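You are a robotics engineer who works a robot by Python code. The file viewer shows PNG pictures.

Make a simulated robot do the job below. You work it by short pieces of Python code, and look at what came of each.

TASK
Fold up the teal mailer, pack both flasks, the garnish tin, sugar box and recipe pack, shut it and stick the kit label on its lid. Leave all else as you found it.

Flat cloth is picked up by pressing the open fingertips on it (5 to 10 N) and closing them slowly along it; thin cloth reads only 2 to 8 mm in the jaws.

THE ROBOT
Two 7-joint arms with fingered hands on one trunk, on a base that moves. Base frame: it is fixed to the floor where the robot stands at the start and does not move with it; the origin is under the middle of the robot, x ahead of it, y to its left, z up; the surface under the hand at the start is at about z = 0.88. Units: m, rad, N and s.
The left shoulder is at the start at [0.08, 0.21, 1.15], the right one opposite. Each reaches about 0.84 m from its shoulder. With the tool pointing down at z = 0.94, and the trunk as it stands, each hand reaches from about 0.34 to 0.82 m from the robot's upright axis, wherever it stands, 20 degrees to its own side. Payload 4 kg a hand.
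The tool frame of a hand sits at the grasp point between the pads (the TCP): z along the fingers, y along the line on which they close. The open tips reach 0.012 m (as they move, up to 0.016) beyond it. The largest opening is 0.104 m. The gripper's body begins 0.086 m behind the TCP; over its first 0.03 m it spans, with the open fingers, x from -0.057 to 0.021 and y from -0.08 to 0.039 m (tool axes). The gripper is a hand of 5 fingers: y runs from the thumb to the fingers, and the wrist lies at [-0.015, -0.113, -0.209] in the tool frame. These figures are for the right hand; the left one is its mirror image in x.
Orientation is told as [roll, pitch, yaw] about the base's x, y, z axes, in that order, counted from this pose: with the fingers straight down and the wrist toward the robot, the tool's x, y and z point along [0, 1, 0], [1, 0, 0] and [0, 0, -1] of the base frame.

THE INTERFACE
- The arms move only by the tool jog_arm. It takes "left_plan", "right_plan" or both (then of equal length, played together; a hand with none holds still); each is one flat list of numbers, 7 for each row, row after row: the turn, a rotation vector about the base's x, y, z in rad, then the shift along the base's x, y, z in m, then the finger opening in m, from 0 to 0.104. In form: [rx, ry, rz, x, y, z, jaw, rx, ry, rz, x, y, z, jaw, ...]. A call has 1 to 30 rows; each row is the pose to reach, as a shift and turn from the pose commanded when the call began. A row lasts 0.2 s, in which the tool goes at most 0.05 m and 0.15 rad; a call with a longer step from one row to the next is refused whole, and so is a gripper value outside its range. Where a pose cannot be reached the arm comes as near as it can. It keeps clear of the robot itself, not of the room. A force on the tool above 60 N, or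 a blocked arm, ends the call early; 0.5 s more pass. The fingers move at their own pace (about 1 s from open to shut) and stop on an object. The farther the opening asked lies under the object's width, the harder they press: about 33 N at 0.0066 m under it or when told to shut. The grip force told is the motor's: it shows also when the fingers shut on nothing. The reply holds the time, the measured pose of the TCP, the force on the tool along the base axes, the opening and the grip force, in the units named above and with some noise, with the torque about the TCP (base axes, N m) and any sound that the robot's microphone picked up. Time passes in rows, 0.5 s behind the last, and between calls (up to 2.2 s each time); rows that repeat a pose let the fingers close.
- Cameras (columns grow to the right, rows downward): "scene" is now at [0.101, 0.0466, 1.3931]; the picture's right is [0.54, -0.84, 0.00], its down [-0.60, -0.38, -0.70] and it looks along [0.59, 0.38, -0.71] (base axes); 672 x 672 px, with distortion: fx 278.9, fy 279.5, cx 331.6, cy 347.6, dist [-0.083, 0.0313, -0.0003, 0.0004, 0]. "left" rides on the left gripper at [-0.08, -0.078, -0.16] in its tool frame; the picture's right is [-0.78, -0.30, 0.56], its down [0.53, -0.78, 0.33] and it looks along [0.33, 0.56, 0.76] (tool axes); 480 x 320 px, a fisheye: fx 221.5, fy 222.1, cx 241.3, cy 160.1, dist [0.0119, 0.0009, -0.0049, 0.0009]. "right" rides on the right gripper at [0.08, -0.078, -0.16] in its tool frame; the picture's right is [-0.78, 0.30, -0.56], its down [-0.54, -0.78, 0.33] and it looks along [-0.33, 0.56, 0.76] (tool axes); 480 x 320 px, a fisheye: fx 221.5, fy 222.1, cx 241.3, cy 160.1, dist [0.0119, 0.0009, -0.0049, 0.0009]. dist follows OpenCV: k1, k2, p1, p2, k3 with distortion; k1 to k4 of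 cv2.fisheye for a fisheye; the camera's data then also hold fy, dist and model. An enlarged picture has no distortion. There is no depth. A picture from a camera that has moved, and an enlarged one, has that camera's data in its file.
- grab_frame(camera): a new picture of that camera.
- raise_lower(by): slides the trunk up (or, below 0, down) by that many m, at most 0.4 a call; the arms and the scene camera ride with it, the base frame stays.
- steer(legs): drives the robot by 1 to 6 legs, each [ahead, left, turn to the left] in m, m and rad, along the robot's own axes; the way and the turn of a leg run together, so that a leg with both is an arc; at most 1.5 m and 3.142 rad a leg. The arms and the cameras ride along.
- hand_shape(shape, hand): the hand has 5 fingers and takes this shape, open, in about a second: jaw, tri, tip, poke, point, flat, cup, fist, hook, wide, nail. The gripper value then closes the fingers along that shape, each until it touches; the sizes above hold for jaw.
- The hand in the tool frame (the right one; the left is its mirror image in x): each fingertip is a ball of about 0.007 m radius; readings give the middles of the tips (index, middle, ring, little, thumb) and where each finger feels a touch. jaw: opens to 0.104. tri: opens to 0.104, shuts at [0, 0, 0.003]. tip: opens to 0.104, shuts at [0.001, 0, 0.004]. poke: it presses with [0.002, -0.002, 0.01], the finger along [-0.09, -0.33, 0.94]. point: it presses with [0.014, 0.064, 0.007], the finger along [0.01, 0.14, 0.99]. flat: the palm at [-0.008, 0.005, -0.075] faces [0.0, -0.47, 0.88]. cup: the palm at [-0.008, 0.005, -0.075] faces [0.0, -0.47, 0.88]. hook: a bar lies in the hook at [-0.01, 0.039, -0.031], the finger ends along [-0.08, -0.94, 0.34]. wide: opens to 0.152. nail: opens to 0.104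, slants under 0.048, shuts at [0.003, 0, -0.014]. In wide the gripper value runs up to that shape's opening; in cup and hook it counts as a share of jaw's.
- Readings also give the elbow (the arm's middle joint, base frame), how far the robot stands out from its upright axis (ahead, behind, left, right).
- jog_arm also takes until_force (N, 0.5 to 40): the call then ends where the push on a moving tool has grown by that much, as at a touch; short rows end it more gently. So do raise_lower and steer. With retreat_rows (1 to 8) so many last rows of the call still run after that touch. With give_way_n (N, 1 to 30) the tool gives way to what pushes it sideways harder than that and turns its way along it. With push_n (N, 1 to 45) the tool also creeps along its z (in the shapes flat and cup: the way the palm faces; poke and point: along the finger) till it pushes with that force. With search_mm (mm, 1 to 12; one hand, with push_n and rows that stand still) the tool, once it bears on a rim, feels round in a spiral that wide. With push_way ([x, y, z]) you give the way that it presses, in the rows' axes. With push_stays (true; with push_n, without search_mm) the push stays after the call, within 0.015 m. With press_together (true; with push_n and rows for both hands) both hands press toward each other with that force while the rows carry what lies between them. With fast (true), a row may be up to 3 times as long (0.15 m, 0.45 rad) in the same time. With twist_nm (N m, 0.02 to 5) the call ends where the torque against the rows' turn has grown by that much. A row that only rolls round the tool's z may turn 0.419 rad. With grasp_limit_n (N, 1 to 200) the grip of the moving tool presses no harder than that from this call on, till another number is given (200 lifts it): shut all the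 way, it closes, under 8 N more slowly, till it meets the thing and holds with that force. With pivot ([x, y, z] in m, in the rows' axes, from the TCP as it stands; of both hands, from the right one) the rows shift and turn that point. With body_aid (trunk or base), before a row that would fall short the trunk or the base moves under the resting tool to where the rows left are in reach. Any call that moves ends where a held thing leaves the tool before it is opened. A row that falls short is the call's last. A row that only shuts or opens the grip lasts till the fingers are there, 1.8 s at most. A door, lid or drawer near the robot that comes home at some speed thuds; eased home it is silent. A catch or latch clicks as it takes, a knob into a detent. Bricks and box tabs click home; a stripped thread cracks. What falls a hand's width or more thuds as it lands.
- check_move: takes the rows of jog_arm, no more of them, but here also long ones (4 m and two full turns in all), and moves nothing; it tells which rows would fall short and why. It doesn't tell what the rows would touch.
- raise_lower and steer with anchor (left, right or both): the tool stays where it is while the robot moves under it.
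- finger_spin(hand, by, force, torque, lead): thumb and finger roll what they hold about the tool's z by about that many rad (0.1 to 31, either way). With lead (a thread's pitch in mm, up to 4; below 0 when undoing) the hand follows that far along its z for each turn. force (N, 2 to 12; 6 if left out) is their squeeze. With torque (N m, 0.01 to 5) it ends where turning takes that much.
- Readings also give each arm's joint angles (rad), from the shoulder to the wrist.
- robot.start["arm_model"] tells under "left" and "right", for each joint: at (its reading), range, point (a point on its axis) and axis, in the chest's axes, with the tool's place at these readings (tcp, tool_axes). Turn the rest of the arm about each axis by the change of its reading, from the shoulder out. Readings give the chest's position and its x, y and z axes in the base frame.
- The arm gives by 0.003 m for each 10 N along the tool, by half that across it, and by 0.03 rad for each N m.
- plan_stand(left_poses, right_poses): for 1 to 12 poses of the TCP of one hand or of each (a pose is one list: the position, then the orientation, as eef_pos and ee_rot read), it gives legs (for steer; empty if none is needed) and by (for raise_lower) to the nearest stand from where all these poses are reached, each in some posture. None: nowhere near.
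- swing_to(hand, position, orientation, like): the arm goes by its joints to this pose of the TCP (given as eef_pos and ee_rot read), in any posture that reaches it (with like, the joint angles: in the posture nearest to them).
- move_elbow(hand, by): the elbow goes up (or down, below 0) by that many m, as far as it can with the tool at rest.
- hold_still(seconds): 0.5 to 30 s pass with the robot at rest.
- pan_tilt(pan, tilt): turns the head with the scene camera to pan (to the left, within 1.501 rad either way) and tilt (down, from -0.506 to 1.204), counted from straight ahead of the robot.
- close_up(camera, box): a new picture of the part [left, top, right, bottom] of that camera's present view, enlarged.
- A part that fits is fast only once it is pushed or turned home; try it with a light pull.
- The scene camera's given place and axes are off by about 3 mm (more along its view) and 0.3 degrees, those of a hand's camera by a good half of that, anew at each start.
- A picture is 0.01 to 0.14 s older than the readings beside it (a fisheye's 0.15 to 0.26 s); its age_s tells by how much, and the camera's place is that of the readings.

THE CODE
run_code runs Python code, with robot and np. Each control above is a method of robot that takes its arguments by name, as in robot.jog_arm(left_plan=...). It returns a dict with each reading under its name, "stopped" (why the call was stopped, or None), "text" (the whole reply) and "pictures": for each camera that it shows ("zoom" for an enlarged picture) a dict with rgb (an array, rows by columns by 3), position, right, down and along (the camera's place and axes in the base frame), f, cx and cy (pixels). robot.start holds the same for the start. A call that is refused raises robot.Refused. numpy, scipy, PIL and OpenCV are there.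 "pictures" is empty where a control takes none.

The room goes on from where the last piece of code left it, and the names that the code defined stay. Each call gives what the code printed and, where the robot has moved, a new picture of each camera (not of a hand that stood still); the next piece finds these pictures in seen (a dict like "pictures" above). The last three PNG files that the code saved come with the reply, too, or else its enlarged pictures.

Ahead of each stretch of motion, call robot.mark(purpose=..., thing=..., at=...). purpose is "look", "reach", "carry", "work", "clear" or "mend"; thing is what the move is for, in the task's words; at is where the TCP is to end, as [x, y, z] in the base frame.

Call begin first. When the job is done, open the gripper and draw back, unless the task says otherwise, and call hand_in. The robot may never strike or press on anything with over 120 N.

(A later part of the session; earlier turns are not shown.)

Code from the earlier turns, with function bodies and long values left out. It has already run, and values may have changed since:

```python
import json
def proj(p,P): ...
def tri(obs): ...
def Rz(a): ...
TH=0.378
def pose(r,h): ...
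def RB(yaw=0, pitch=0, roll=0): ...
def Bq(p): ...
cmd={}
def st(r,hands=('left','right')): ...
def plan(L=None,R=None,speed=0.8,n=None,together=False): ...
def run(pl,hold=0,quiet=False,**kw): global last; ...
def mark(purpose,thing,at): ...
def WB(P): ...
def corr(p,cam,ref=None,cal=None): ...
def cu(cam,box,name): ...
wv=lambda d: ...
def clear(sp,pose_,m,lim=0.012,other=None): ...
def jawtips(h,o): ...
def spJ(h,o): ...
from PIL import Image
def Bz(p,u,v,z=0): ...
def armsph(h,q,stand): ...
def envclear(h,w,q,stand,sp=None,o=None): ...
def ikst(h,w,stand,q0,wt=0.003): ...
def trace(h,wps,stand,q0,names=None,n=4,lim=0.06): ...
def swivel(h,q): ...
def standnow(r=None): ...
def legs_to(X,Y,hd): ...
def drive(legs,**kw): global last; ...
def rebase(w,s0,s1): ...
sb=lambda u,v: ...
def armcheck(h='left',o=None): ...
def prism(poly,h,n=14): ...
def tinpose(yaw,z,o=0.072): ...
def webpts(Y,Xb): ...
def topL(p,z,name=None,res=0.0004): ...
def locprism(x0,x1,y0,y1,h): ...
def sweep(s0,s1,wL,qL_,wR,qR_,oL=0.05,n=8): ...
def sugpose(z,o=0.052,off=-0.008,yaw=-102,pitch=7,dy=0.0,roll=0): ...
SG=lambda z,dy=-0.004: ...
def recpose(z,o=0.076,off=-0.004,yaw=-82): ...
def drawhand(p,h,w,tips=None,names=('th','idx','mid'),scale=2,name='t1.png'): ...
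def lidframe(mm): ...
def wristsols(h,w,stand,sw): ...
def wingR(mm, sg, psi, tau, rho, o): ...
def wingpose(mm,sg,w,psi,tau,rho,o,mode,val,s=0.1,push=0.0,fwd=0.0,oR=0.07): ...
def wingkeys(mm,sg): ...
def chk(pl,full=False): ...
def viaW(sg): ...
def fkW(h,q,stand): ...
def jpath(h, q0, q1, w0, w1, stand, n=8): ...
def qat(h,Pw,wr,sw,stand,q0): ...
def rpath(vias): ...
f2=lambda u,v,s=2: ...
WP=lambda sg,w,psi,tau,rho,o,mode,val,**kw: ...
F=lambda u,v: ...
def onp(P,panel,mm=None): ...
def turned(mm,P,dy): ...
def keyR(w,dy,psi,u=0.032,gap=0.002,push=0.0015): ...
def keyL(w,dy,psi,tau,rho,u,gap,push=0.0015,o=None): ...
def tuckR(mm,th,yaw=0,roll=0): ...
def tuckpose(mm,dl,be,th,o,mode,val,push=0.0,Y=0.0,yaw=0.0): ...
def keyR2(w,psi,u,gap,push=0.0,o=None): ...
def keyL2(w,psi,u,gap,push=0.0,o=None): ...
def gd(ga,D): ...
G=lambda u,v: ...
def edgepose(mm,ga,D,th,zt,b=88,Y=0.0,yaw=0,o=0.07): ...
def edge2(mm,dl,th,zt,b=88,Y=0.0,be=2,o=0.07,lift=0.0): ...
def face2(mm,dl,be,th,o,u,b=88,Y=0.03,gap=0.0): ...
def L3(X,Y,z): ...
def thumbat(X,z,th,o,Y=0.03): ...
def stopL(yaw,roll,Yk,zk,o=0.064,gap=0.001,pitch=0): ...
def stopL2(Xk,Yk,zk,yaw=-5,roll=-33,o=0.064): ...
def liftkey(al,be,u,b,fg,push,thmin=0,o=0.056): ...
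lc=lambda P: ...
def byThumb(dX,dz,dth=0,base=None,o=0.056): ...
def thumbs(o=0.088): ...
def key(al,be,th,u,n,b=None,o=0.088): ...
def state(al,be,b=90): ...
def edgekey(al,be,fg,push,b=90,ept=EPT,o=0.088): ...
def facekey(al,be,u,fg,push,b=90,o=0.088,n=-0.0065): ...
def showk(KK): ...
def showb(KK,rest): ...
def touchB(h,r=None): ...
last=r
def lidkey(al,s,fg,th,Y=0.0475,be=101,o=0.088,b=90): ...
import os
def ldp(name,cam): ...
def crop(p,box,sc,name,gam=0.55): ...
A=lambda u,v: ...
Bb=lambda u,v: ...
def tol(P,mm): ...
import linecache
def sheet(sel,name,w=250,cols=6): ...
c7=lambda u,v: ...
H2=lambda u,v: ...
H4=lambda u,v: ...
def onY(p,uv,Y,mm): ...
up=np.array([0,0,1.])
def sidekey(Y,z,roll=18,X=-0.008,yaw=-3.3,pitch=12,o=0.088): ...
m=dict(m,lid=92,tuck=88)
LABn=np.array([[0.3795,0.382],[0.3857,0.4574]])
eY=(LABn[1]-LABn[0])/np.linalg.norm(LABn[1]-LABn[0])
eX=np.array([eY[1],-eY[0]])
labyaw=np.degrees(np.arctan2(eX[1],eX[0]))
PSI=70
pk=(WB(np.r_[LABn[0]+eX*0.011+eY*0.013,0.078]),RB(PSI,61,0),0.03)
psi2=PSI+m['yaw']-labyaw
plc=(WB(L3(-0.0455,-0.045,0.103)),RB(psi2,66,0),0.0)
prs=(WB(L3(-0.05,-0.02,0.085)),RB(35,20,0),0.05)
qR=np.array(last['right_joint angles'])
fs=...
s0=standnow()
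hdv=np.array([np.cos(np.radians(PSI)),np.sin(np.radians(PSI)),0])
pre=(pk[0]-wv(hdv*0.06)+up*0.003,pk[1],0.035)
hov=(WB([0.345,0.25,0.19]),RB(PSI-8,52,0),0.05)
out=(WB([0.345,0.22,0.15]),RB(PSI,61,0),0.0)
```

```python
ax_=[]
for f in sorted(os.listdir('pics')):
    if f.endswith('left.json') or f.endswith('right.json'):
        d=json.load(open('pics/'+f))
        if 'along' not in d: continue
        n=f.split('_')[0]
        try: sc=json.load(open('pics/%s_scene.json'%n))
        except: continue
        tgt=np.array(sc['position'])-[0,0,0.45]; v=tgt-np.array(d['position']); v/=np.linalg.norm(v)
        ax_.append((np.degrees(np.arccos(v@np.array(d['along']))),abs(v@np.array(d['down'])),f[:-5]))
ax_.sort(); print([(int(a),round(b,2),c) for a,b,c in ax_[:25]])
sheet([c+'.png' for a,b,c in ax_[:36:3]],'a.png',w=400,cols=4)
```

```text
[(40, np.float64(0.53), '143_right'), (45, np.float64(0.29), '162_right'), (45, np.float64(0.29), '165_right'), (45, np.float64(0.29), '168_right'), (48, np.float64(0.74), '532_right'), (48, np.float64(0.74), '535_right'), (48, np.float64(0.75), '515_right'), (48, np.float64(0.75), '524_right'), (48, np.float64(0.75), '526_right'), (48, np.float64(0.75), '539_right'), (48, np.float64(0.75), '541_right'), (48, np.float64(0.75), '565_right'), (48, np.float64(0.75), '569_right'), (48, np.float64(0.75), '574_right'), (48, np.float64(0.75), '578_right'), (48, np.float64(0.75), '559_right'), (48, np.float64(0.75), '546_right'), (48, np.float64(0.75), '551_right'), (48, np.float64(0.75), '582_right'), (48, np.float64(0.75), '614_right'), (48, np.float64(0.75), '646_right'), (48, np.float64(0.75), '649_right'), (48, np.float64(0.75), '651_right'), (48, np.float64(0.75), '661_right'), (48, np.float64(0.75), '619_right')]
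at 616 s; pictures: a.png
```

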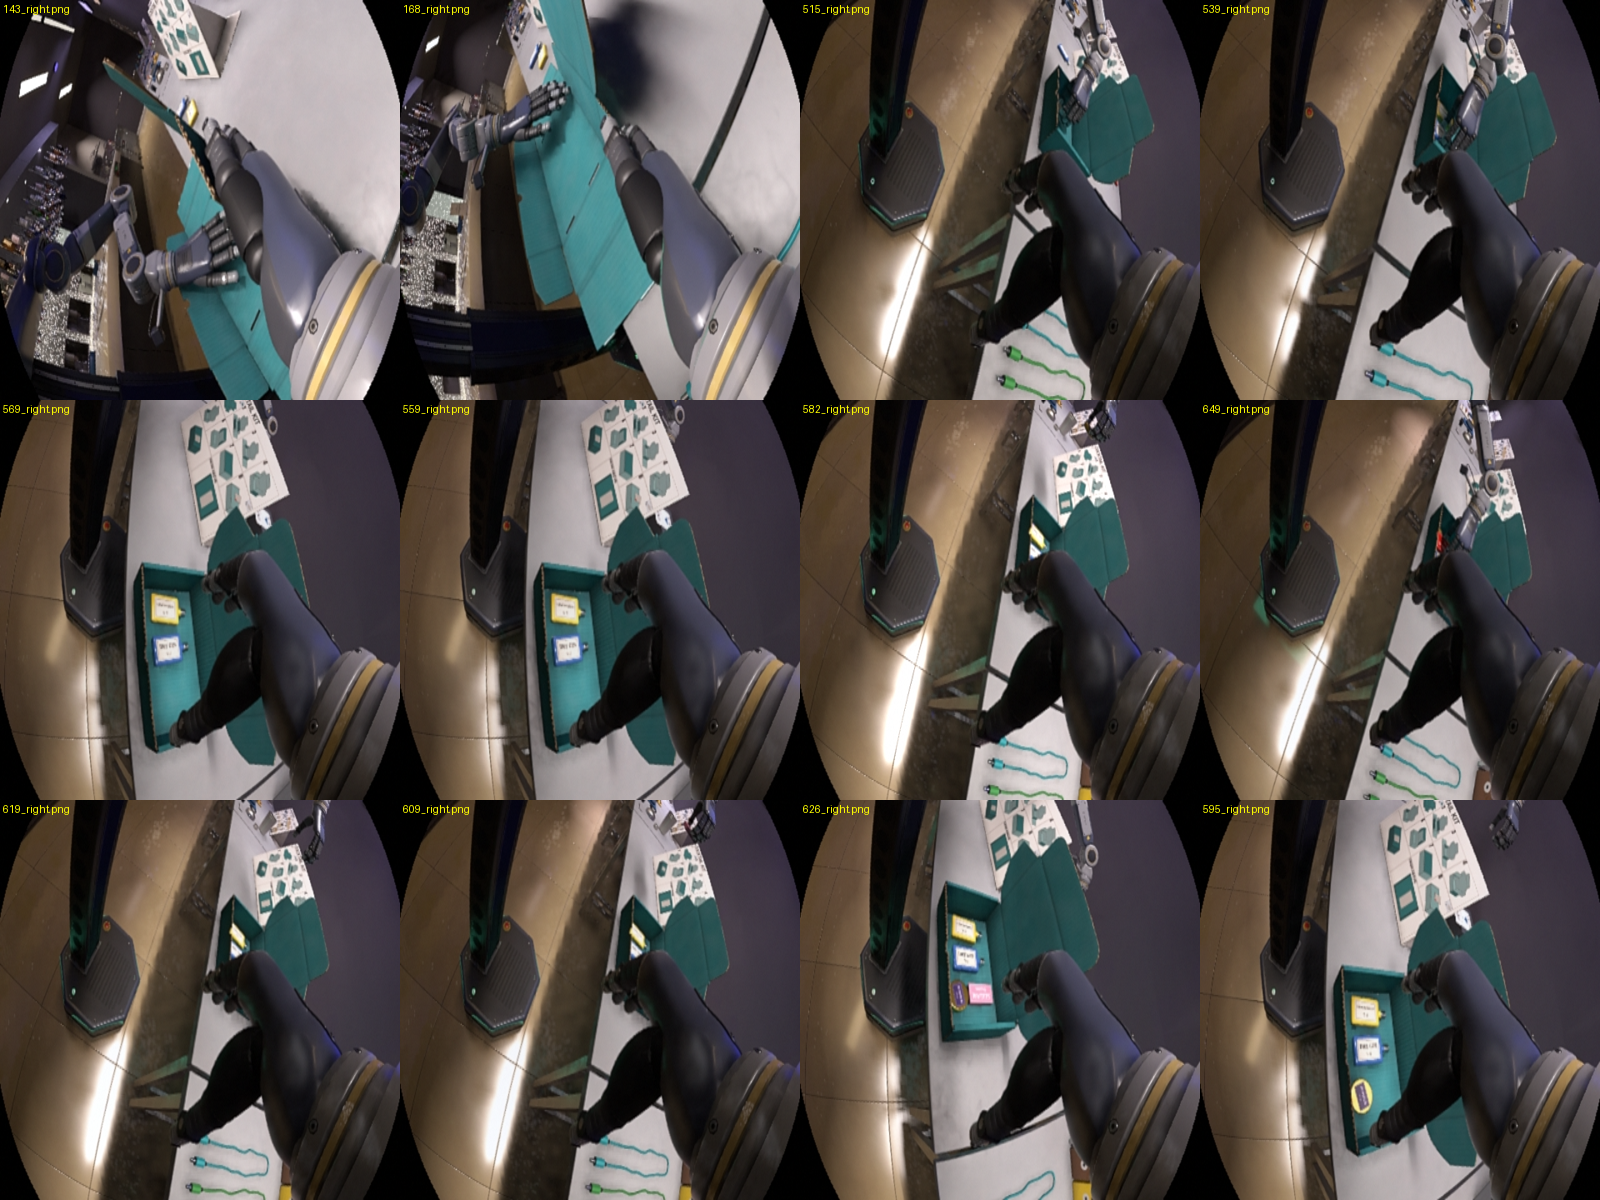

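```python
SN=(-0.145,0.245,12,s0[3])
hov=(WB([0.345,0.25,0.185]),RB(PSI-8,52,0),0.04)
trv=rebase(hov,SN,s0); print('travel',Bq(trv[0]))
cR=cmd['right']; cL=cmd['left']
wR=[(cR[0]+up*0.03,cR[1],0.088),(WB([-0.075,0.06,0.15]),RB(22,24,0),0.07),trv]
park=(WB([-0.13,0.29,0.33]),RB(-12,35,0),0.064)
wL=[(cL[0]+wv([0.008,0.003,0.05]),cL[1],0.064),(WB([0.11,0.15,0.17]),RB(-5,8,-25),0.064),(WB([0.0,0.235,0.27]),RB(-8,22,-10),0.064),park]
pl=plan(L=wL,R=wR,speed=0.8); print(len(pl['left']))
qa,qb=np.array(last['left_joint angles']),np.array(last['right_joint angles'])
for a,b in zip(pl['left'],pl['right']):
    oka,qa=ikst('left',a,s0,qa); okb,qb=ikst('right',b,s0,qb); ca=envclear('left',a,qa,s0)[0]; cb=envclear('right',b,qb,s0)[0]
    print(oka,okb,Bq(a[0]).round(2),Bq(b[0]).round(2),{k:int(v*1000) for k,v in ca.items() if v<0.06},{k:int(v*1000) for k,v in cb.items() if v<0.06},clear(spJ('right',b[2]),b[:2],m,other=(spJ('left',a[2]),a[:2])))
print(chk(pl)); print(qa.round(2),qb.round(2))
sweep(s0,SN,park,qa,trv,qb,oL=0.064,n=10)
q=trace('right',[hov,pre,pk,(pk[0]+up*0.04,pk[1],0.0),out],SN,qb,['hov','pre','pick','up','out'])
```

```text
travel [-0.0306 -0.0427  0.185 ]
14
True True [0.15 0.12 0.06] [-0.1   0.1   0.09] {'boxH': 12} {'boxH': 6} lid:midT 7
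True True [0.15 0.13 0.09] [-0.1   0.1   0.11] {'boxH': 15} {'boxH': 25} 
True True [0.14 0.13 0.12] [-0.1   0.09  0.12] {'boxH': 30} {'boxH': 44} 
True True [0.12 0.14 0.15] [-0.09  0.08  0.14] {'boxH': 54} {'boxH': 59} 
True True [0.1  0.16 0.18] [-0.08  0.07  0.15] {} {'boxH': 56} 
True True [0.08 0.17 0.21] [-0.07  0.05  0.15] {} {'boxH': 55} 
True True [0.06 0.2  0.23] [-0.07  0.04  0.16] {} {'boxH': 56} 
True True [0.03 0.22 0.25] [-0.06  0.03  0.17] {} {'boxH': 58} 
True True [0.   0.23 0.27] [-0.05  0.02  0.17] {} {} 
True True [-0.03  0.25  0.29] [-0.05  0.    0.18] {} {} 
True True [-0.06  0.26  0.3 ] [-0.04 -0.01  0.18] {} {} 
True True [-0.09  0.28  0.32] [-0.04 -0.03  0.18] {} {} 
True True [-0.12  0.28  0.33] [-0.03 -0.04  0.18] {} {} 
True True [-0.13  0.29  0.33] [-0.03 -0.04  0.18] {} {} 
every row is in reach
[ 1.51  2.13 -2.38  2.47 -0.94 -0.76  2.64] [ 0.19 -0.02  0.08  1.61  1.54 -1.15 -1.55]
0.00 238 boxH 55 boxH | 0.11 242 boxH 48 boxH | 0.22 254 boxH 48 boxH | 0.33 263 cardH 46 boxH | 0.44 231 cardH 53 boxH | 0.56 198 cardH 83 boxH | 0.67 165 cardH 78 boxA | 0.78 133 cardH 74 boxA | 0.89 106 cardH 59 boxA | 1.00 85 cardH 58 boxA | 
arrives [0.1892 0.5603 0.33  ]
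hov True [ 0.19 -0.02  0.08  1.61  1.54 -1.15 -1.55] elb [-0.05  0.06  0.2 ] d 0.39 {'boxA': 58}
pre True [ 0.03  0.26  0.03  0.83  1.94 -1.2  -2.16] elb [0.03 0.07 0.2 ] d 0.53 {'dispH': 26, 'boxA': 36}
pick True [-0.11  0.4   0.03  0.64  2.05 -1.11 -2.27] elb [0.07 0.09 0.22] d 0.56 {'cardH': 54, 'dispH': 9, 'boxA': 56}
up True [-0.1   0.33  0.    0.87  1.98 -1.03 -2.1 ] elb [0.05 0.08 0.21] d 0.53 {'cardH': 44, 'dispH': 24, 'boxA': 57}
out True [ 0.27  0.11  0.17  1.24  1.71 -1.48 -1.81] elb [-0.01  0.06  0.2 ] d 0.46 {'boxA': 46}
at 616 s; pictures: scene
```

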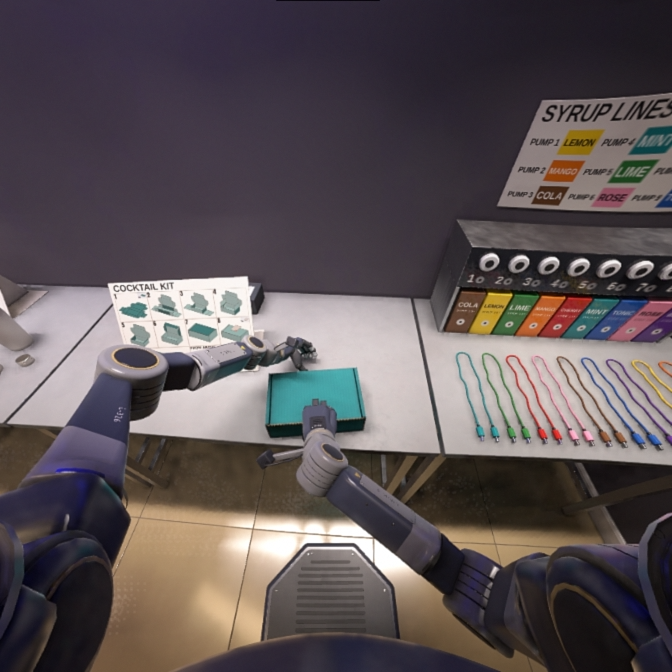

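```python
park=(WB([-0.19,0.38,0.21]),RB(0,50,0),0.064)
wL=[(cL[0]+wv([0.008,0.003,0.05]),cL[1],0.064),(WB([0.10,0.16,0.155]),RB(-5,10,-25),0.064),(WB([-0.03,0.27,0.20]),RB(-4,30,-12),0.064),park]
pl=plan(L=wL,R=wR,speed=0.85); print(len(pl['left']))
qa,qb=np.array(last['left_joint angles']),np.array(last['right_joint angles'])
for a,b in zip(pl['left'],pl['right']):
    oka,qa=ikst('left',a,s0,qa); okb,qb=ikst('right',b,s0,qb); ca,pts=envclear('left',a,qa,s0)
    print(oka,okb,Bq(a[0]).round(2),'elb',pts[3].round(2),qa.round(2),{k:int(v*1000) for k,v in ca.items() if v<0.06},clear(spJ('right',b[2]),b[:2],m,other=(spJ('left',a[2]),a[:2])))
print(chk(pl))
sweep(s0,SN,park,qa,trv,qb,oL=0.064,n=10)
```

```text
15
True True [0.15 0.12 0.06] elb [-0.18  0.35  0.41] [ 0.29  1.21 -2.15  0.63 -0.2   0.33  2.61] {'boxH': 12} lid:midT 6
True True [0.15 0.13 0.09] elb [-0.17  0.36  0.43] [ 0.31  1.29 -2.2   0.7  -0.2   0.32  2.67] {'boxH': 15} 
True True [0.14 0.13 0.12] elb [-0.18  0.38  0.46] [ 0.38  1.41 -2.25  0.91 -0.2   0.18  2.7 ] {'boxH': 26} 
True True [0.11 0.15 0.15] elb [-0.19  0.41  0.5 ] [ 0.5   1.53 -2.3   1.2  -0.22 -0.02  2.68] {'boxH': 45} 
True True [0.09 0.17 0.16] elb [-0.21  0.44  0.52] [ 0.61  1.59 -2.31  1.42 -0.26 -0.19  2.64] {} 
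True True [0.06 0.19 0.18] elb [-0.24  0.46  0.53] [ 0.73  1.62 -2.31  1.6  -0.34 -0.34  2.61] {} 
True True [0.03 0.22 0.19] elb [-0.27  0.49  0.53] [ 0.86  1.62 -2.32  1.75 -0.44 -0.47  2.57] {} 
True True [0.   0.25 0.2 ] elb [-0.3   0.51  0.53] [ 1.01  1.61 -2.35  1.87 -0.58 -0.58  2.54] {} 
True True [-0.03  0.27  0.2 ] elb [-0.34  0.53  0.52] [ 1.15  1.58 -2.41  1.97 -0.76 -0.67  2.52] {} 
True True [-0.06  0.29  0.2 ] elb [-0.38  0.54  0.51] [ 1.29  1.55 -2.49  2.04 -0.93 -0.77  2.52] {} 
True True [-0.09  0.32  0.21] elb [-0.45  0.55  0.49] [ 1.51  1.48 -2.54  2.08 -1.14 -0.78  2.48] {} 
True True [-0.13  0.34  0.21] elb [-0.54  0.53  0.46] [ 1.84  1.37 -2.54  2.09 -1.43 -0.63  2.5 ] {} 
False True [-0.16  0.36  0.21] elb [-0.54  0.53  0.51] [ 1.84  1.55 -2.54  2.14 -1.41 -0.59  2.58] {} 
False True [-0.18  0.37  0.21] elb [-0.54  0.53  0.54] [ 1.84  1.66 -2.54  2.18 -1.35 -0.55  2.58] {} 
False True [-0.19  0.38  0.21] elb [-0.54  0.52  0.56] [ 1.84  1.72 -2.54  2.21 -1.27 -0.54  2.55] {} 
left hand would fall short: row 13, 14, 15 (row 13: joint 1, 3 at its end (1 is at the shoulder); short by 0.032 m and 0.07 rad; another posture of the arm reaches the last pose; with body_aid the robot looks for a place from which the rows are in reach)
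0.00 216 boxH 55 boxH | 0.11 223 boxH 48 boxH | 0.22 238 boxH 48 boxH | 0.33 259 boxH 46 boxH | 0.44 235 cardH 53 boxH | 0.56 204 cardH 83 boxH | 0.67 173 cardH 78 boxA | 0.78 141 cardH 74 boxA | 0.89 110 cardH 59 boxA | 1.00 78 cardH 58 boxA | 
arrives [0.1145 0.6385 0.21  ]
at 616 s; pictures: scene
```

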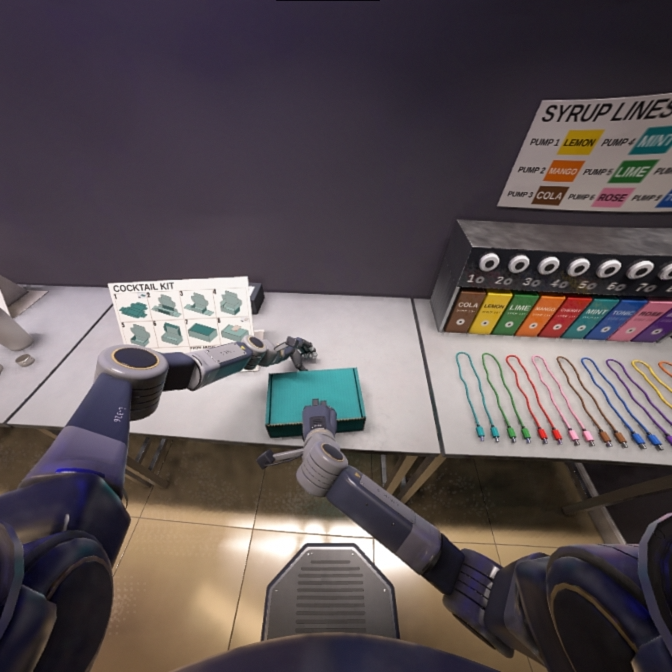

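```python
park=(WB([0.02,0.22,0.345]),RB(-12,28,-15),0.064)
wL=[(cL[0]+wv([0.008,0.003,0.05]),cL[1],0.064),(WB([0.115,0.15,0.19]),RB(-6,8,-28),0.064),park]
pl=plan(L=wL,R=wR,speed=0.85); print(len(pl['left']))
qa,qb=np.array(last['left_joint angles']),np.array(last['right_joint angles'])
for a,b in zip(pl['left'],pl['right']):
    oka,qa=ikst('left',a,s0,qa); okb,qb=ikst('right',b,s0,qb); ca,pts=envclear('left',a,qa,s0)
    print(oka,okb,Bq(a[0]).round(2),'elb',pts[3].round(2),qa.round(2),{k:int(v*1000) for k,v in ca.items() if v<0.06},clear(spJ('right',b[2]),b[:2],m,other=(spJ('left',a[2]),a[:2])))
print(chk(pl))
sweep(s0,SN,park,qa,trv,qb,oL=0.064,n=12)
P2=rebase(park,s0,SN); print('hands at near stand',[clear(spJ('right',0.04),w[:2],m,other=(spJ('left',0.064),P2[:2])) for w in (hov,pre,pk)])
```

```text
11
True True [0.14 0.12 0.06] elb [-0.18  0.36  0.41] [ 0.29  1.21 -2.15  0.63 -0.2   0.33  2.61] {'boxH': 12} 
True True [0.15 0.13 0.09] elb [-0.17  0.36  0.43] [ 0.32  1.3  -2.2   0.71 -0.2   0.31  2.68] {'boxH': 16} 
True True [0.14 0.13 0.12] elb [-0.18  0.38  0.47] [ 0.38  1.42 -2.25  0.9  -0.2   0.22  2.72] {'boxH': 35} 
True True [0.13 0.14 0.16] elb [-0.19  0.4   0.5 ] [ 0.45  1.54 -2.28  1.1  -0.2   0.12  2.73] {} 
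True True [0.11 0.15 0.19] elb [-0.2   0.42  0.54] [ 0.52  1.65 -2.29  1.28 -0.2   0.02  2.73] {} 
True True [0.1  0.16 0.22] elb [-0.22  0.43  0.56] [ 0.6   1.74 -2.27  1.43 -0.22 -0.06  2.71] {} 
True True [0.08 0.17 0.25] elb [-0.24  0.45  0.59] [ 0.69  1.82 -2.24  1.57 -0.25 -0.14  2.69] {} 
True True [0.07 0.19 0.28] elb [-0.26  0.46  0.61] [ 0.78  1.9  -2.2   1.7  -0.28 -0.2   2.67] {} 
True True [0.05 0.2  0.31] elb [-0.29  0.48  0.62] [ 0.9   1.96 -2.15  1.82 -0.33 -0.24  2.64] {} 
True True [0.03 0.21 0.33] elb [-0.32  0.49  0.63] [ 1.    2.   -2.1   1.91 -0.37 -0.26  2.63] {} 
True True [0.02 0.22 0.35] elb [-0.34  0.49  0.64] [ 1.06  2.02 -2.06  1.96 -0.4  -0.26  2.62] {} 
every row is in reach
0.00 234 boxH 55 boxH | 0.09 208 cardH 48 boxH | 0.18 177 cardH 49 boxH | 0.27 150 cardH 47 boxH | 0.36 125 cardH 46 boxH | 0.45 104 cardH 55 boxH | 0.55 89 cardH 80 boxH | 0.64 84 cardH 78 boxA | 0.73 67 cardH 75 boxA | 0.82 53 cardH 69 boxA | 0.91 53 cardH 58 boxA | 1.00 67 cardH 58 boxA | 
arrives [0.3491 0.5175 0.345 ]
hands at near stand ['', '', '']
at 616 s; pictures: scene
```

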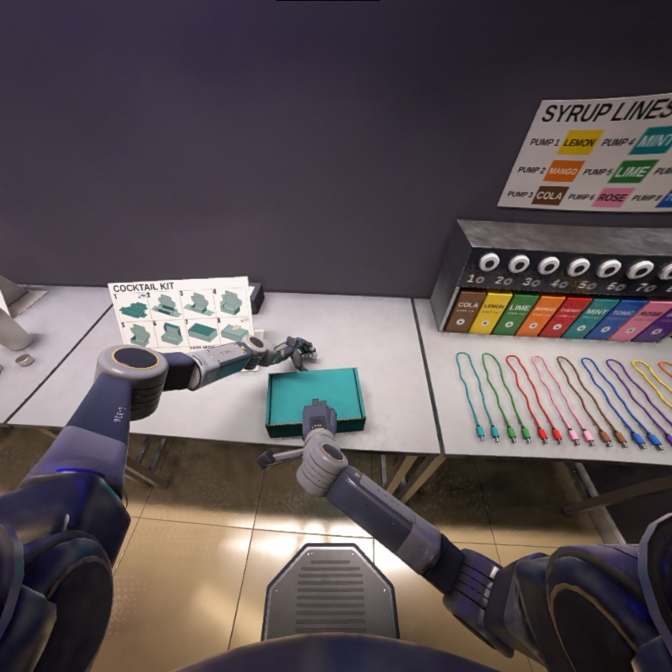

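```python
mark('reach','kit label',pk[0])
pl=plan(L=wL,R=wR,n=14)
r=run(pl); armcheck('left'); armcheck('right')
zs=cu('scene',[235,310,405,480],'a.png'); zc2=cu('scene',[175,325,255,385],'b.png')
print(zc2['rgb'].shape)
```

```text
left B [0.0181 0.2174 0.3443] roll,-pitch,yaw [-15. -28. -12.] F [-0.6 -0.1  0.2] T [ 0.01 -0.04 -0.04] open 0.063 grip 0.1 q [ 1.17  1.75 -1.82  1.98  0.48 -0.31  1.51]
right B [-0.0301 -0.0423  0.1846] roll,-pitch,yaw [  0.  -51.6  52.1] F [0.1 0.4 0.1] T [0.01 0.01 0.03] open 0.0392 grip 0.1 q [ 0.2  -0.02  0.08  1.62  1.54 -1.16 -1.53]
  > left joints allow a turn about the tool's z of: [0.0, -2.443]
  > right joints allow a turn about the tool's z of: [0.873, -4.887]
swivel 73 elbow [-0.36  0.53  0.56] {}
swivel -180 elbow [-0.45 -0.16  0.2 ] {'boxH': 72}
(672, 672, 3)
at 620 s; pictures: scene, right, left, a.png, b.png
```

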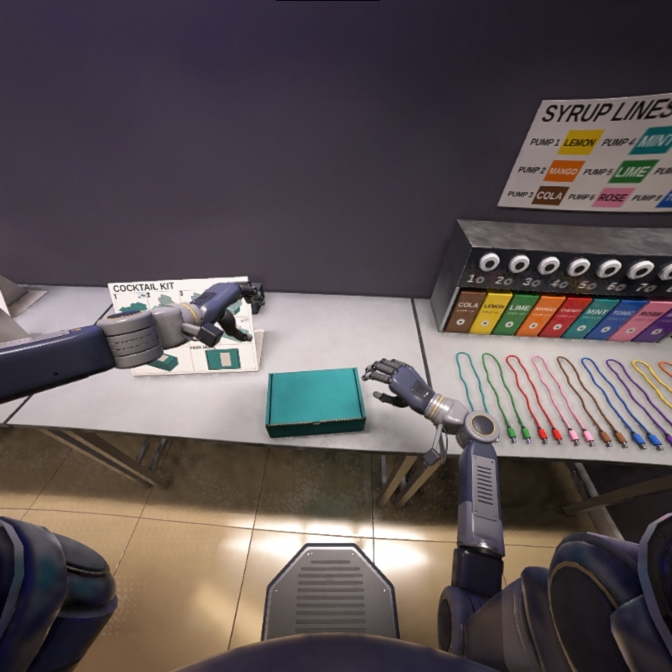

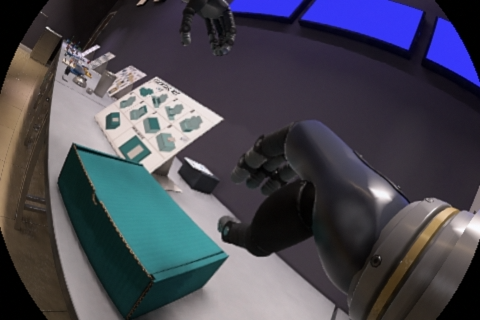

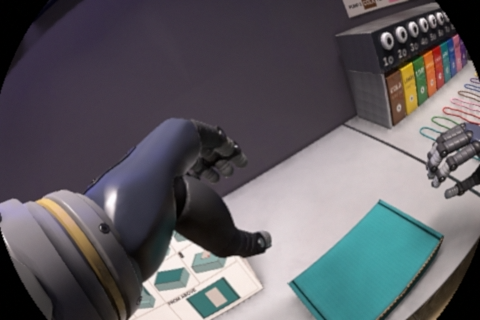

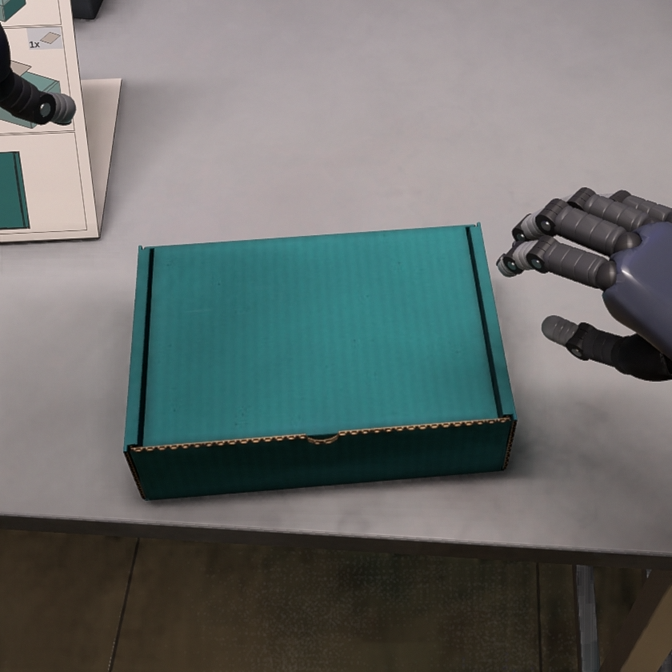

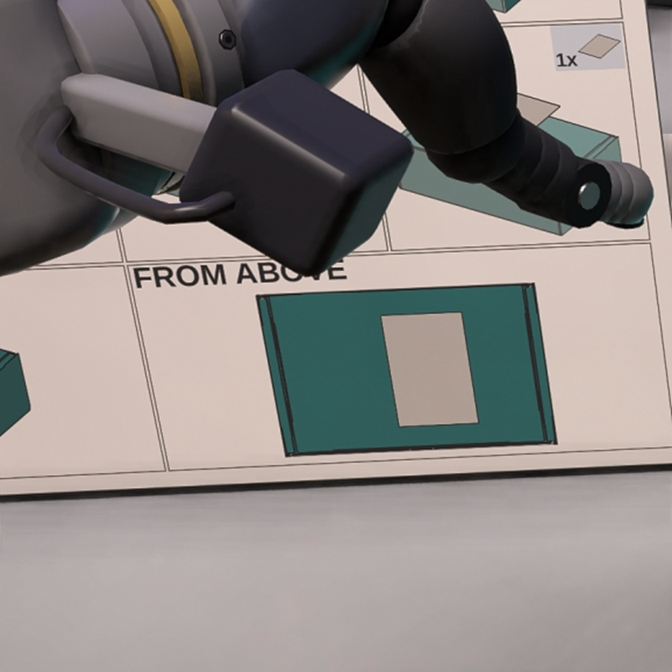

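```python
import cv2
z5=cu('scene',[203,345,243,375],'a.png')
Hm=cv2.getPerspectiveTransform(np.float32([(257,296),(534,283),(557,443),(286,457)]),np.float32([(0.0835,0.131),(0.0835,-0.131),(-0.0835,-0.131),(-0.0835,0.131)]))
Q=cv2.perspectiveTransform(np.float32([[(381,316),(462,312),(479,423),(399,426)]]),Hm)[0]; print(Q.round(4),Q.mean(0))
z6=cu('scene',[130,340,200,380],'b.png')
s0=standnow(); qa,qb=np.array(last['left_joint angles']),np.array(last['right_joint angles'])
sweep(s0,SN[:3]+(s0[3],),pose(last,'left')+(0.064,),qa,pose(last,'right')+(0.04,),qb,oL=0.064,n=12); print(s0,legs_to(*SN[:3]))
```

```text
[[ 0.0573  0.0182]
 [ 0.0575 -0.0588]
 [-0.0582 -0.0587]
 [-0.0571  0.0183]] [-0.0001 -0.0202]
0.00 233 boxH 54 boxH | 0.09 209 cardH 48 boxH | 0.18 179 cardH 48 boxH | 0.27 151 cardH 47 boxH | 0.36 126 cardH 46 boxH | 0.45 105 cardH 55 boxH | 0.55 89 cardH 80 boxH | 0.64 83 cardH 80 boxA | 0.73 68 cardH 76 boxA | 0.82 52 cardH 69 boxA | 0.91 52 cardH 58 boxA | 1.00 66 cardH 58 boxA | 
arrives [0.3473 0.5141 0.3443]
(np.float64(-0.5135259111724092), np.float64(0.03800616469136078), np.float64(1.9823993215277136), np.float64(0.4996999999999999)) [0.3914789557238154, 0.16080371755877082, 0.17484011498935925]
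at 620 s; pictures: a.png, b.png
```

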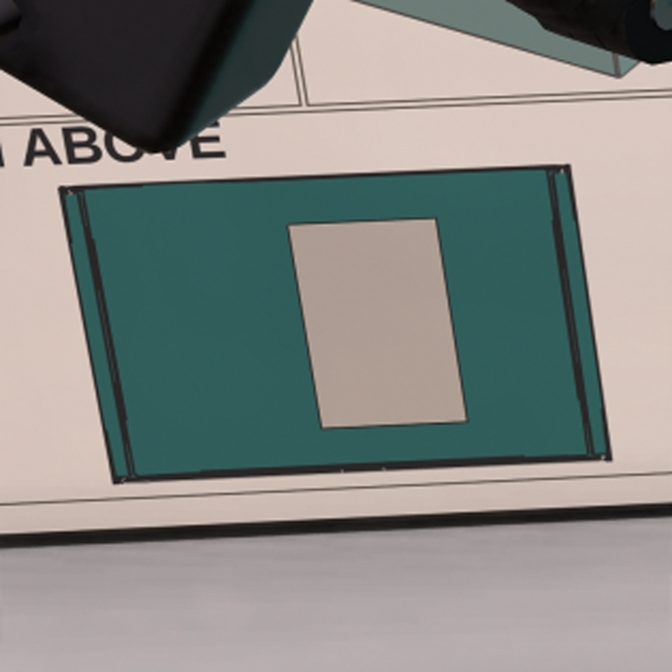

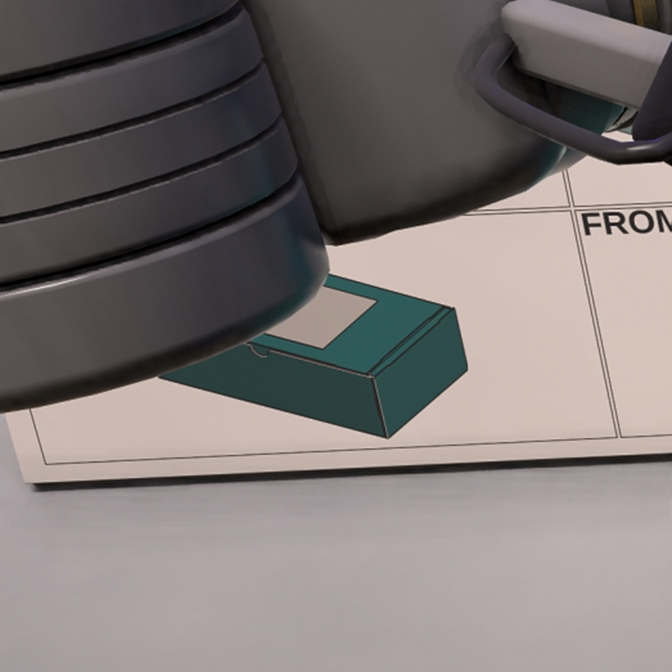

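```python
mark('reach','kit label',pk[0])
r=drive([legs_to(*SN[:3])]); st(r); armcheck('left'); armcheck('right')
pR=corr(seen['right'],'right') if False else None
for cam in ('left','right','scene'):
    p=corr(robot.grab_frame(camera=cam)['pictures'][cam],cam); globals()['g_'+cam]=p
    print(cam,proj(p,WB(np.array([[0.3795,0.382,0.078],[0.3857,0.4574,0.078],[0.4985,0.448,0.078],[0.4922,0.3726,0.078]]))).round(0).tolist())
```

```text
stand [-0.139  0.248 11.923  0.497] None []
left B [0.353  0.5168 0.3437] roll,-pitch,yaw [-15.2 -27.7  -2.1] F [-0.7  0.3 -0.4] T [ 0.03 -0.02 -0.01] open 0.063 grip 0.1 q [ 1.19  1.69 -1.78  1.98  0.62 -0.34  1.33]
right B [0.3506 0.251  0.1859] roll,-pitch,yaw [  0.1 -51.5  62.1] F [ 0.2  0.2 -0.8] T [-0.01  0.02 -0.02] open 0.0403 grip 0.2 q [ 0.2  -0.02  0.08  1.62  1.53 -1.16 -1.53]
swivel 78 elbow [-0.07  0.76  0.54] {'cardH': 69}
swivel -180 elbow [-0.05  0.06  0.2 ] {'cardH': 78, 'boxA': 55}
left [[372.0, 253.0], [334.0, 271.0], [316.0, 227.0], [348.0, 213.0]]
right [[155.0, 211.0], [145.0, 185.0], [193.0, 204.0], [209.0, 228.0]]
scene [[322.0, 390.0], [296.0, 383.0], [310.0, 354.0], [333.0, 360.0]]
at 625 s; pictures: scene, right, left
```

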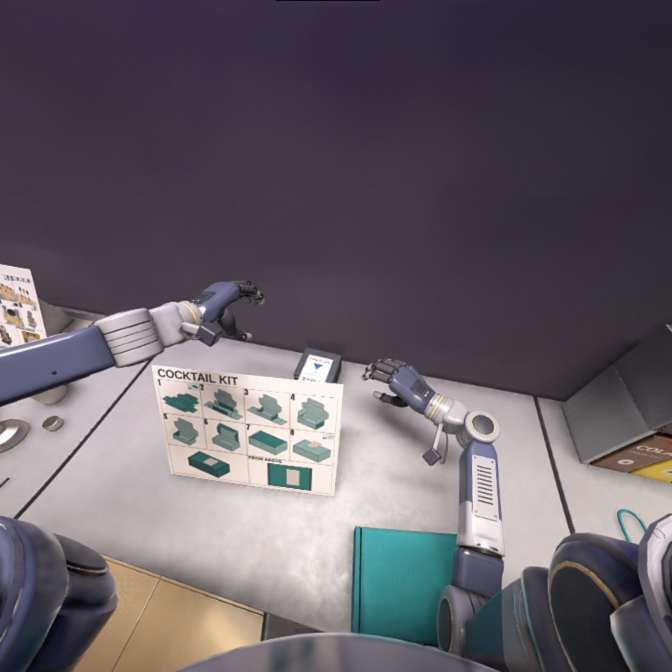

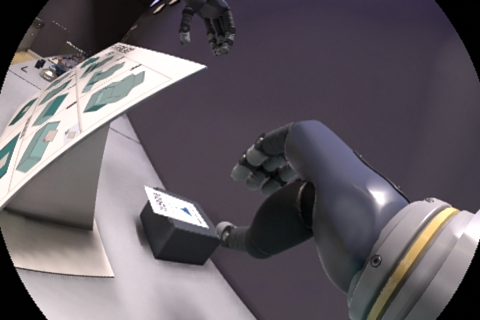

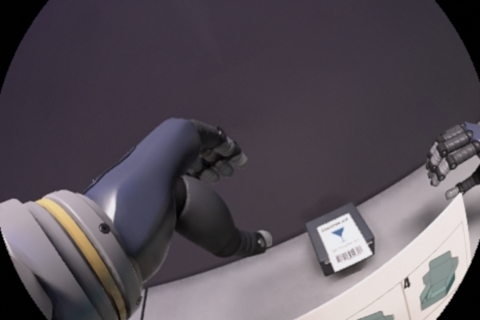

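```python
hL=cu('left',[305,200,385,280],None); hR=cu('right',[135,170,225,260],None); hS=cu('scene',[290,345,345,400],None)
Image.fromarray(hL['rgb']).resize((960,960),Image.BICUBIC).save('a.png'); crop(hR,(0,0,480,480),2,'b.png',0.7); Image.fromarray(hS['rgb']).save('c.png')
```

```text
at 625 s; pictures: a.png, b.png, c.png
```

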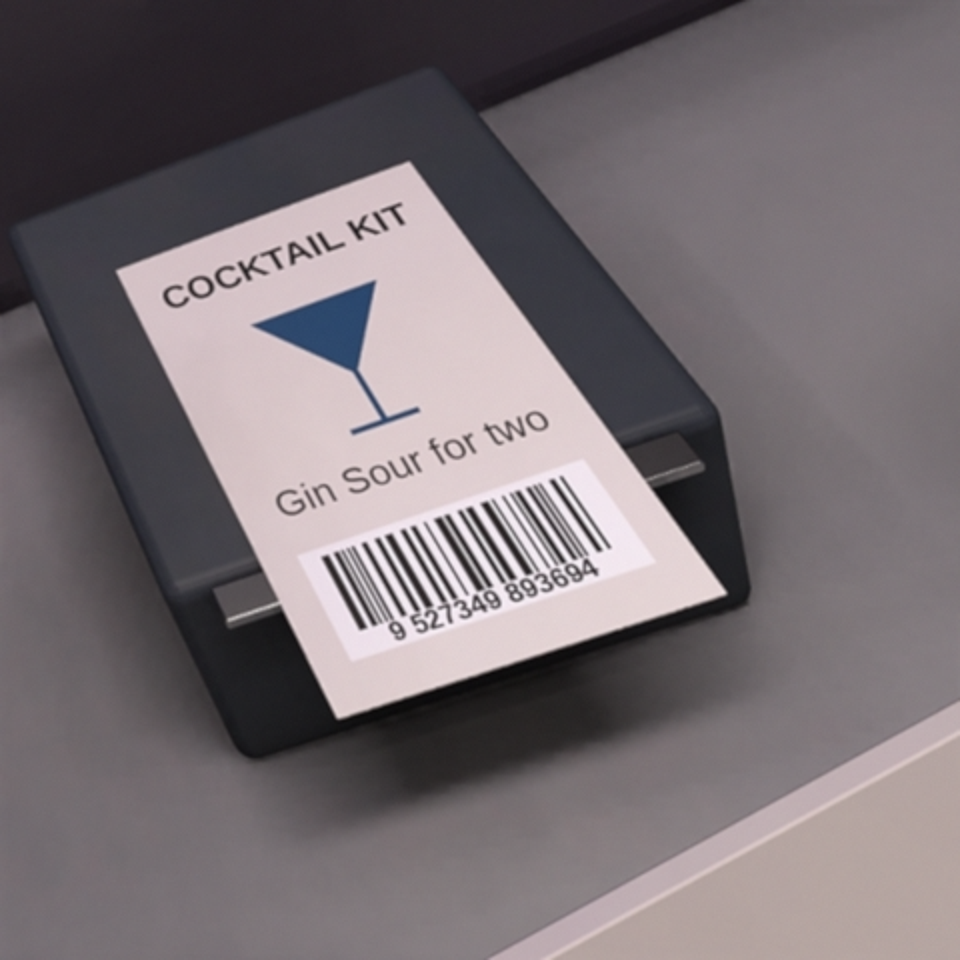

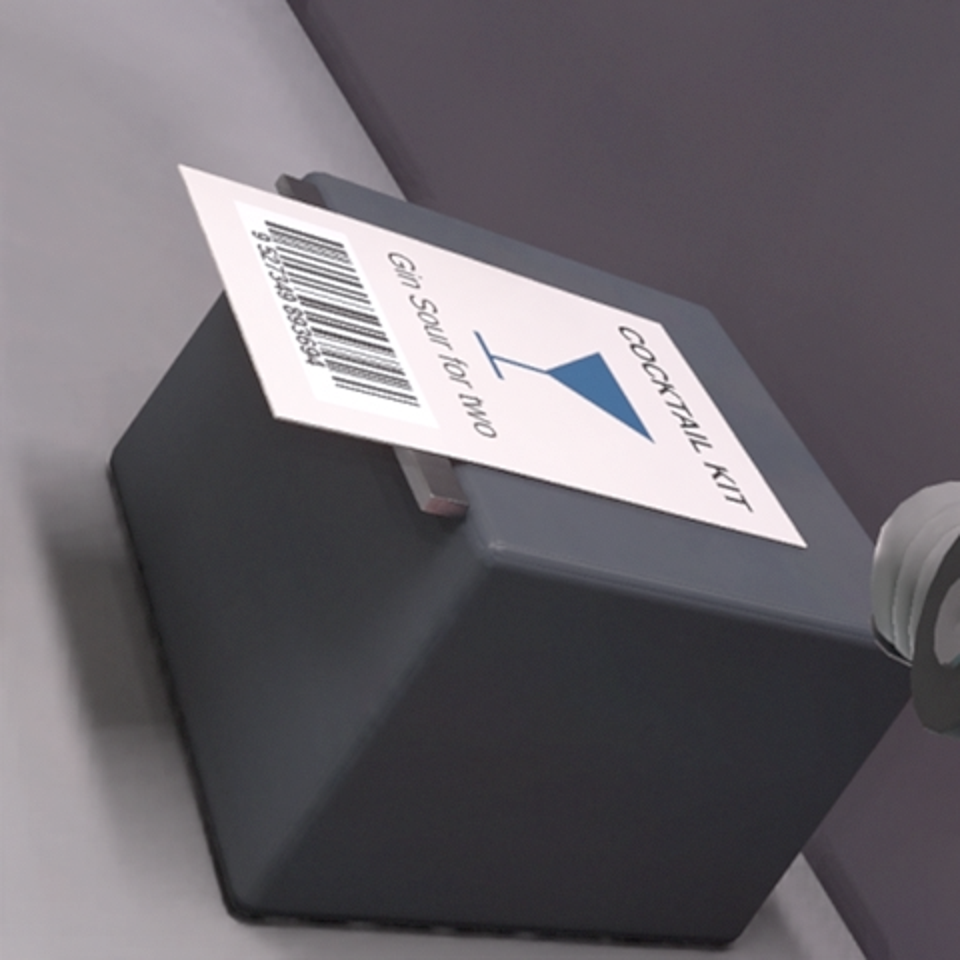

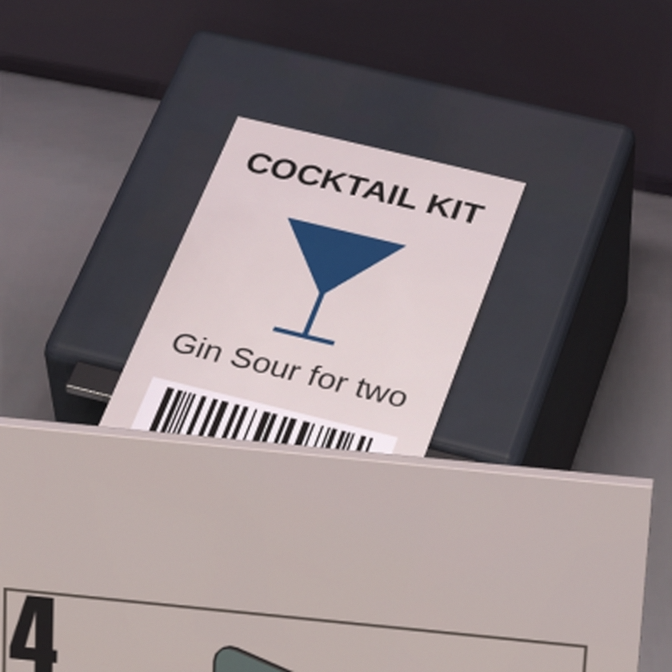

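```python
pts_={'nearR':[(hL,*H2(728,595)),(hR,*H2(274,416))],'nearL':[(hL,*H2(337,719)),(hR,*H2(178,164))],
'farR':[(hL,*H2(410,161)),(hR,*H2(806,546)),(hS,526,183)],'farL':[(hL,*H2(116,270)),(hR,*H2(661,323)),(hS,238,116)],
'barR':[(hL,*H2(703,463)),(hR,*H2(428,497))],'barL':[(hL,*H2(228,620)),(hR,*H2(279,177))]}
LQ={}
for k,v in pts_.items():
    X,e=tri(v); LQ[k]=Bq(X); print(k,LQ[k].round(4),e)
eY=LQ['nearL']-LQ['nearR']; eX=(LQ['farR']+LQ['farL']-LQ['nearR']-LQ['nearL'])/2; print(np.linalg.norm(eX),np.linalg.norm(eY),np.degrees(np.arctan2(eX[1],eX[0])),np.degrees(np.arctan2(-eY[0],eY[1])))
eX=np.r_[eX[:2],0]/np.linalg.norm(eX[:2]); eY=np.array([-eX[1],eX[0],0]); print('bar from near edge',(LQ['barR']-LQ['nearR'])@eX,(LQ['barL']-LQ['nearR'])@eX,(LQ['barR']-LQ['nearR'])@eY)
print('foot',Bz(hR,*H2(235,918),0).round(4),Bz(hL,*H2(750,602),0).round(4))
```

```text
nearR [0.378  0.3808 0.076 ] [0.0002 0.0002]
nearL [0.384  0.4568 0.0763] [0. 0.]
farR [0.4914 0.372  0.0774] [0.0004 0.0004 0.0007]
farL [0.4975 0.4478 0.0775] [0.0005 0.0005 0.0007]
barR [0.4014 0.3672 0.0758] [0.0001 0.0001]
barL [0.4092 0.4661 0.0757] [0.0004 0.0004]
0.11378802585443781 0.07619918360468209 -4.501512010079511 -4.499120646268292
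bar from near edge 0.02442232018565881 0.024353405519841564 -0.011739490972534312
foot [0.412  0.3587 0.    ] [0.41   0.3575 0.    ]
at 625 s; pictures: none, as the robot has not moved
```

```python
SNr=standnow(); PSI=70; hdv=np.array([np.cos(np.radians(PSI)),np.sin(np.radians(PSI)),0])
Rk=RB(PSI,62,0); RkB=Rz(-TH)@Rk
Tb=LQ['nearR']+eX*0.012+eY*0.016; Tb[2]=0.0762-0.0068
tk=np.array([0,-0.0075,0.003])
pk=(WB(Tb-RkB@tk),Rk,0.035); print(Bq(pk[0]))
for o in (0.035,0.0):
    T=Bq(pk[0]+jawtips('right',o)@Rk.T)-LQ['nearR']; print(o,np.c_[T@eX,T@eY,T[:,2]].round(4).tolist())
pre=(pk[0]-wv(hdv*0.055)+up*0.002,Rk,0.035); mid=(WB([0.353,0.295,0.115]),RB(PSI-2,59,0),0.035)
pl=plan(R=[mid,pre,pk],speed=0.6); q=np.array(last['right_joint angles'])
for w in pl['right']:
    ok,q=ikst('right',w,SNr,q); cc,pts=envclear('right',w,q,SNr); print(ok,Bq(w[0]).round(3),pts[3].round(2),pts[5].round(3),{k:int(v*1000) for k,v in cc.items() if v<0.06},clear(spJ('right',w[2]),w[:2],m,lim=0.04))
print(chk(pl))
```

```text
[0.3915 0.3967 0.0774]
0.035 [[0.0104, 0.0326, 0.0213], [0.0269, 0.0284, 0.0212], [0.0418, 0.0211, 0.0239], [0.0529, 0.005, 0.031], [0.0097, 0.0076, -0.0223]]
0.0 [[0.0083, 0.025, 0.0057], [0.0247, 0.0205, 0.0057], [0.0393, 0.0132, 0.0085], [0.0511, -0.0001, 0.0159], [0.0119, 0.0158, -0.0071]]
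True [0.349 0.256 0.173] [-0.04  0.06  0.2 ] [0.256 0.04  0.21 ] {'boxA': 55} 
True [0.348 0.268 0.152] [-0.04  0.06  0.2 ] [0.261 0.048 0.18 ] {'boxA': 54} 
True [0.349 0.283 0.13 ] [-0.03  0.06  0.2 ] [0.269 0.059 0.148] {'boxA': 41} 
True [0.354 0.298 0.112] [-0.01  0.06  0.2 ] [0.28  0.072 0.121] {'boxA': 33} 
True [0.362 0.317 0.093] [0.01 0.06 0.2 ] [0.29  0.09  0.097] {'dispH': 49, 'boxA': 30} 
True [0.37  0.339 0.08 ] [0.03 0.07 0.2 ] [0.302 0.111 0.08 ] {'cardH': 59, 'dispH': 25, 'boxA': 32} TABLE:wrist 28
True [0.379 0.362 0.078] [0.05 0.07 0.2 ] [0.312 0.133 0.076] {'dispH': 13, 'boxA': 39} TABLE:wrist 25
True [0.387 0.384 0.078] [0.06 0.08 0.21] [0.32  0.156 0.076] {'dispH': 12, 'boxA': 47} TABLE:wrist 24
True [0.392 0.397 0.077] [0.07 0.09 0.21] [0.324 0.168 0.075] {'cardH': 53, 'dispH': 11, 'boxA': 53} TABLE:wrist 24
every row is in reach
at 625 s; pictures: scene
```

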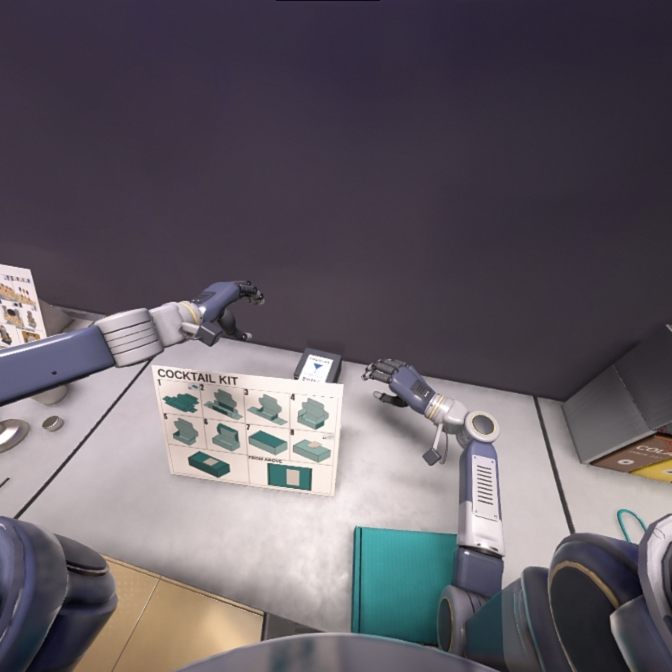

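```python
Rk=RB(PSI,60.5,0); RkB=Rz(-TH)@Rk
Tb=LQ['nearR']+eX*0.011+eY*0.016; Tb[2]=0.0762-0.0068
pk=(WB(Tb-RkB@tk),Rk,0.035)
pre=(pk[0]-wv(hdv*0.05)+up*0.002,Rk,0.035); mid=(WB([0.355,0.30,0.118]),RB(PSI-2,58,0),0.035)
near=(pk[0]-wv(hdv*0.018),Rk,0.035)
mark('reach','kit label',pk[0])
r=run(plan(R=[mid,pre,near],n=10)); armcheck('right')
if not r['stopped'] and np.linalg.norm(r['right_contact_force'])<3:
    r=run(plan(R=[pk],n=4),until_force=4)
hR=cu('right',[175,165,275,265],None); crop(hR,(0,0,480,480),2,'a.png',0.7)
hL=cu('left',[320,205,410,295],None); crop(hL,(0,0,480,480),2,'b.png',0.8)
```

```text
right B [0.3827 0.3789 0.0759] roll,-pitch,yaw [ -0.4 -60.2  70. ] F [0.6 0.2 0.3] T [-0.03  0.01  0.03] open 0.0363 grip 0.0 q [-0.06  0.31 -0.01  0.77  2.03 -1.1  -2.22]
  > right joints allow a turn about the tool's z of: [1.222, -1.396]
swivel 180 elbow [0.05 0.08 0.21] {'cardH': 60, 'dispH': 10, 'boxA': 43}
right B [0.3883 0.3944 0.0758] roll,-pitch,yaw [ -0.4 -60.2  70. ] F [ 0.8 -0.3  0.3] T [-0.01 -0.02 -0.01] open 0.0363 grip 0.0 q [-0.1   0.35 -0.01  0.72  2.06 -1.08 -2.25]
  > right joints allow a turn about the tool's z of: [1.047, -1.396]
at 628 s; pictures: scene, right, a.png, b.png
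```

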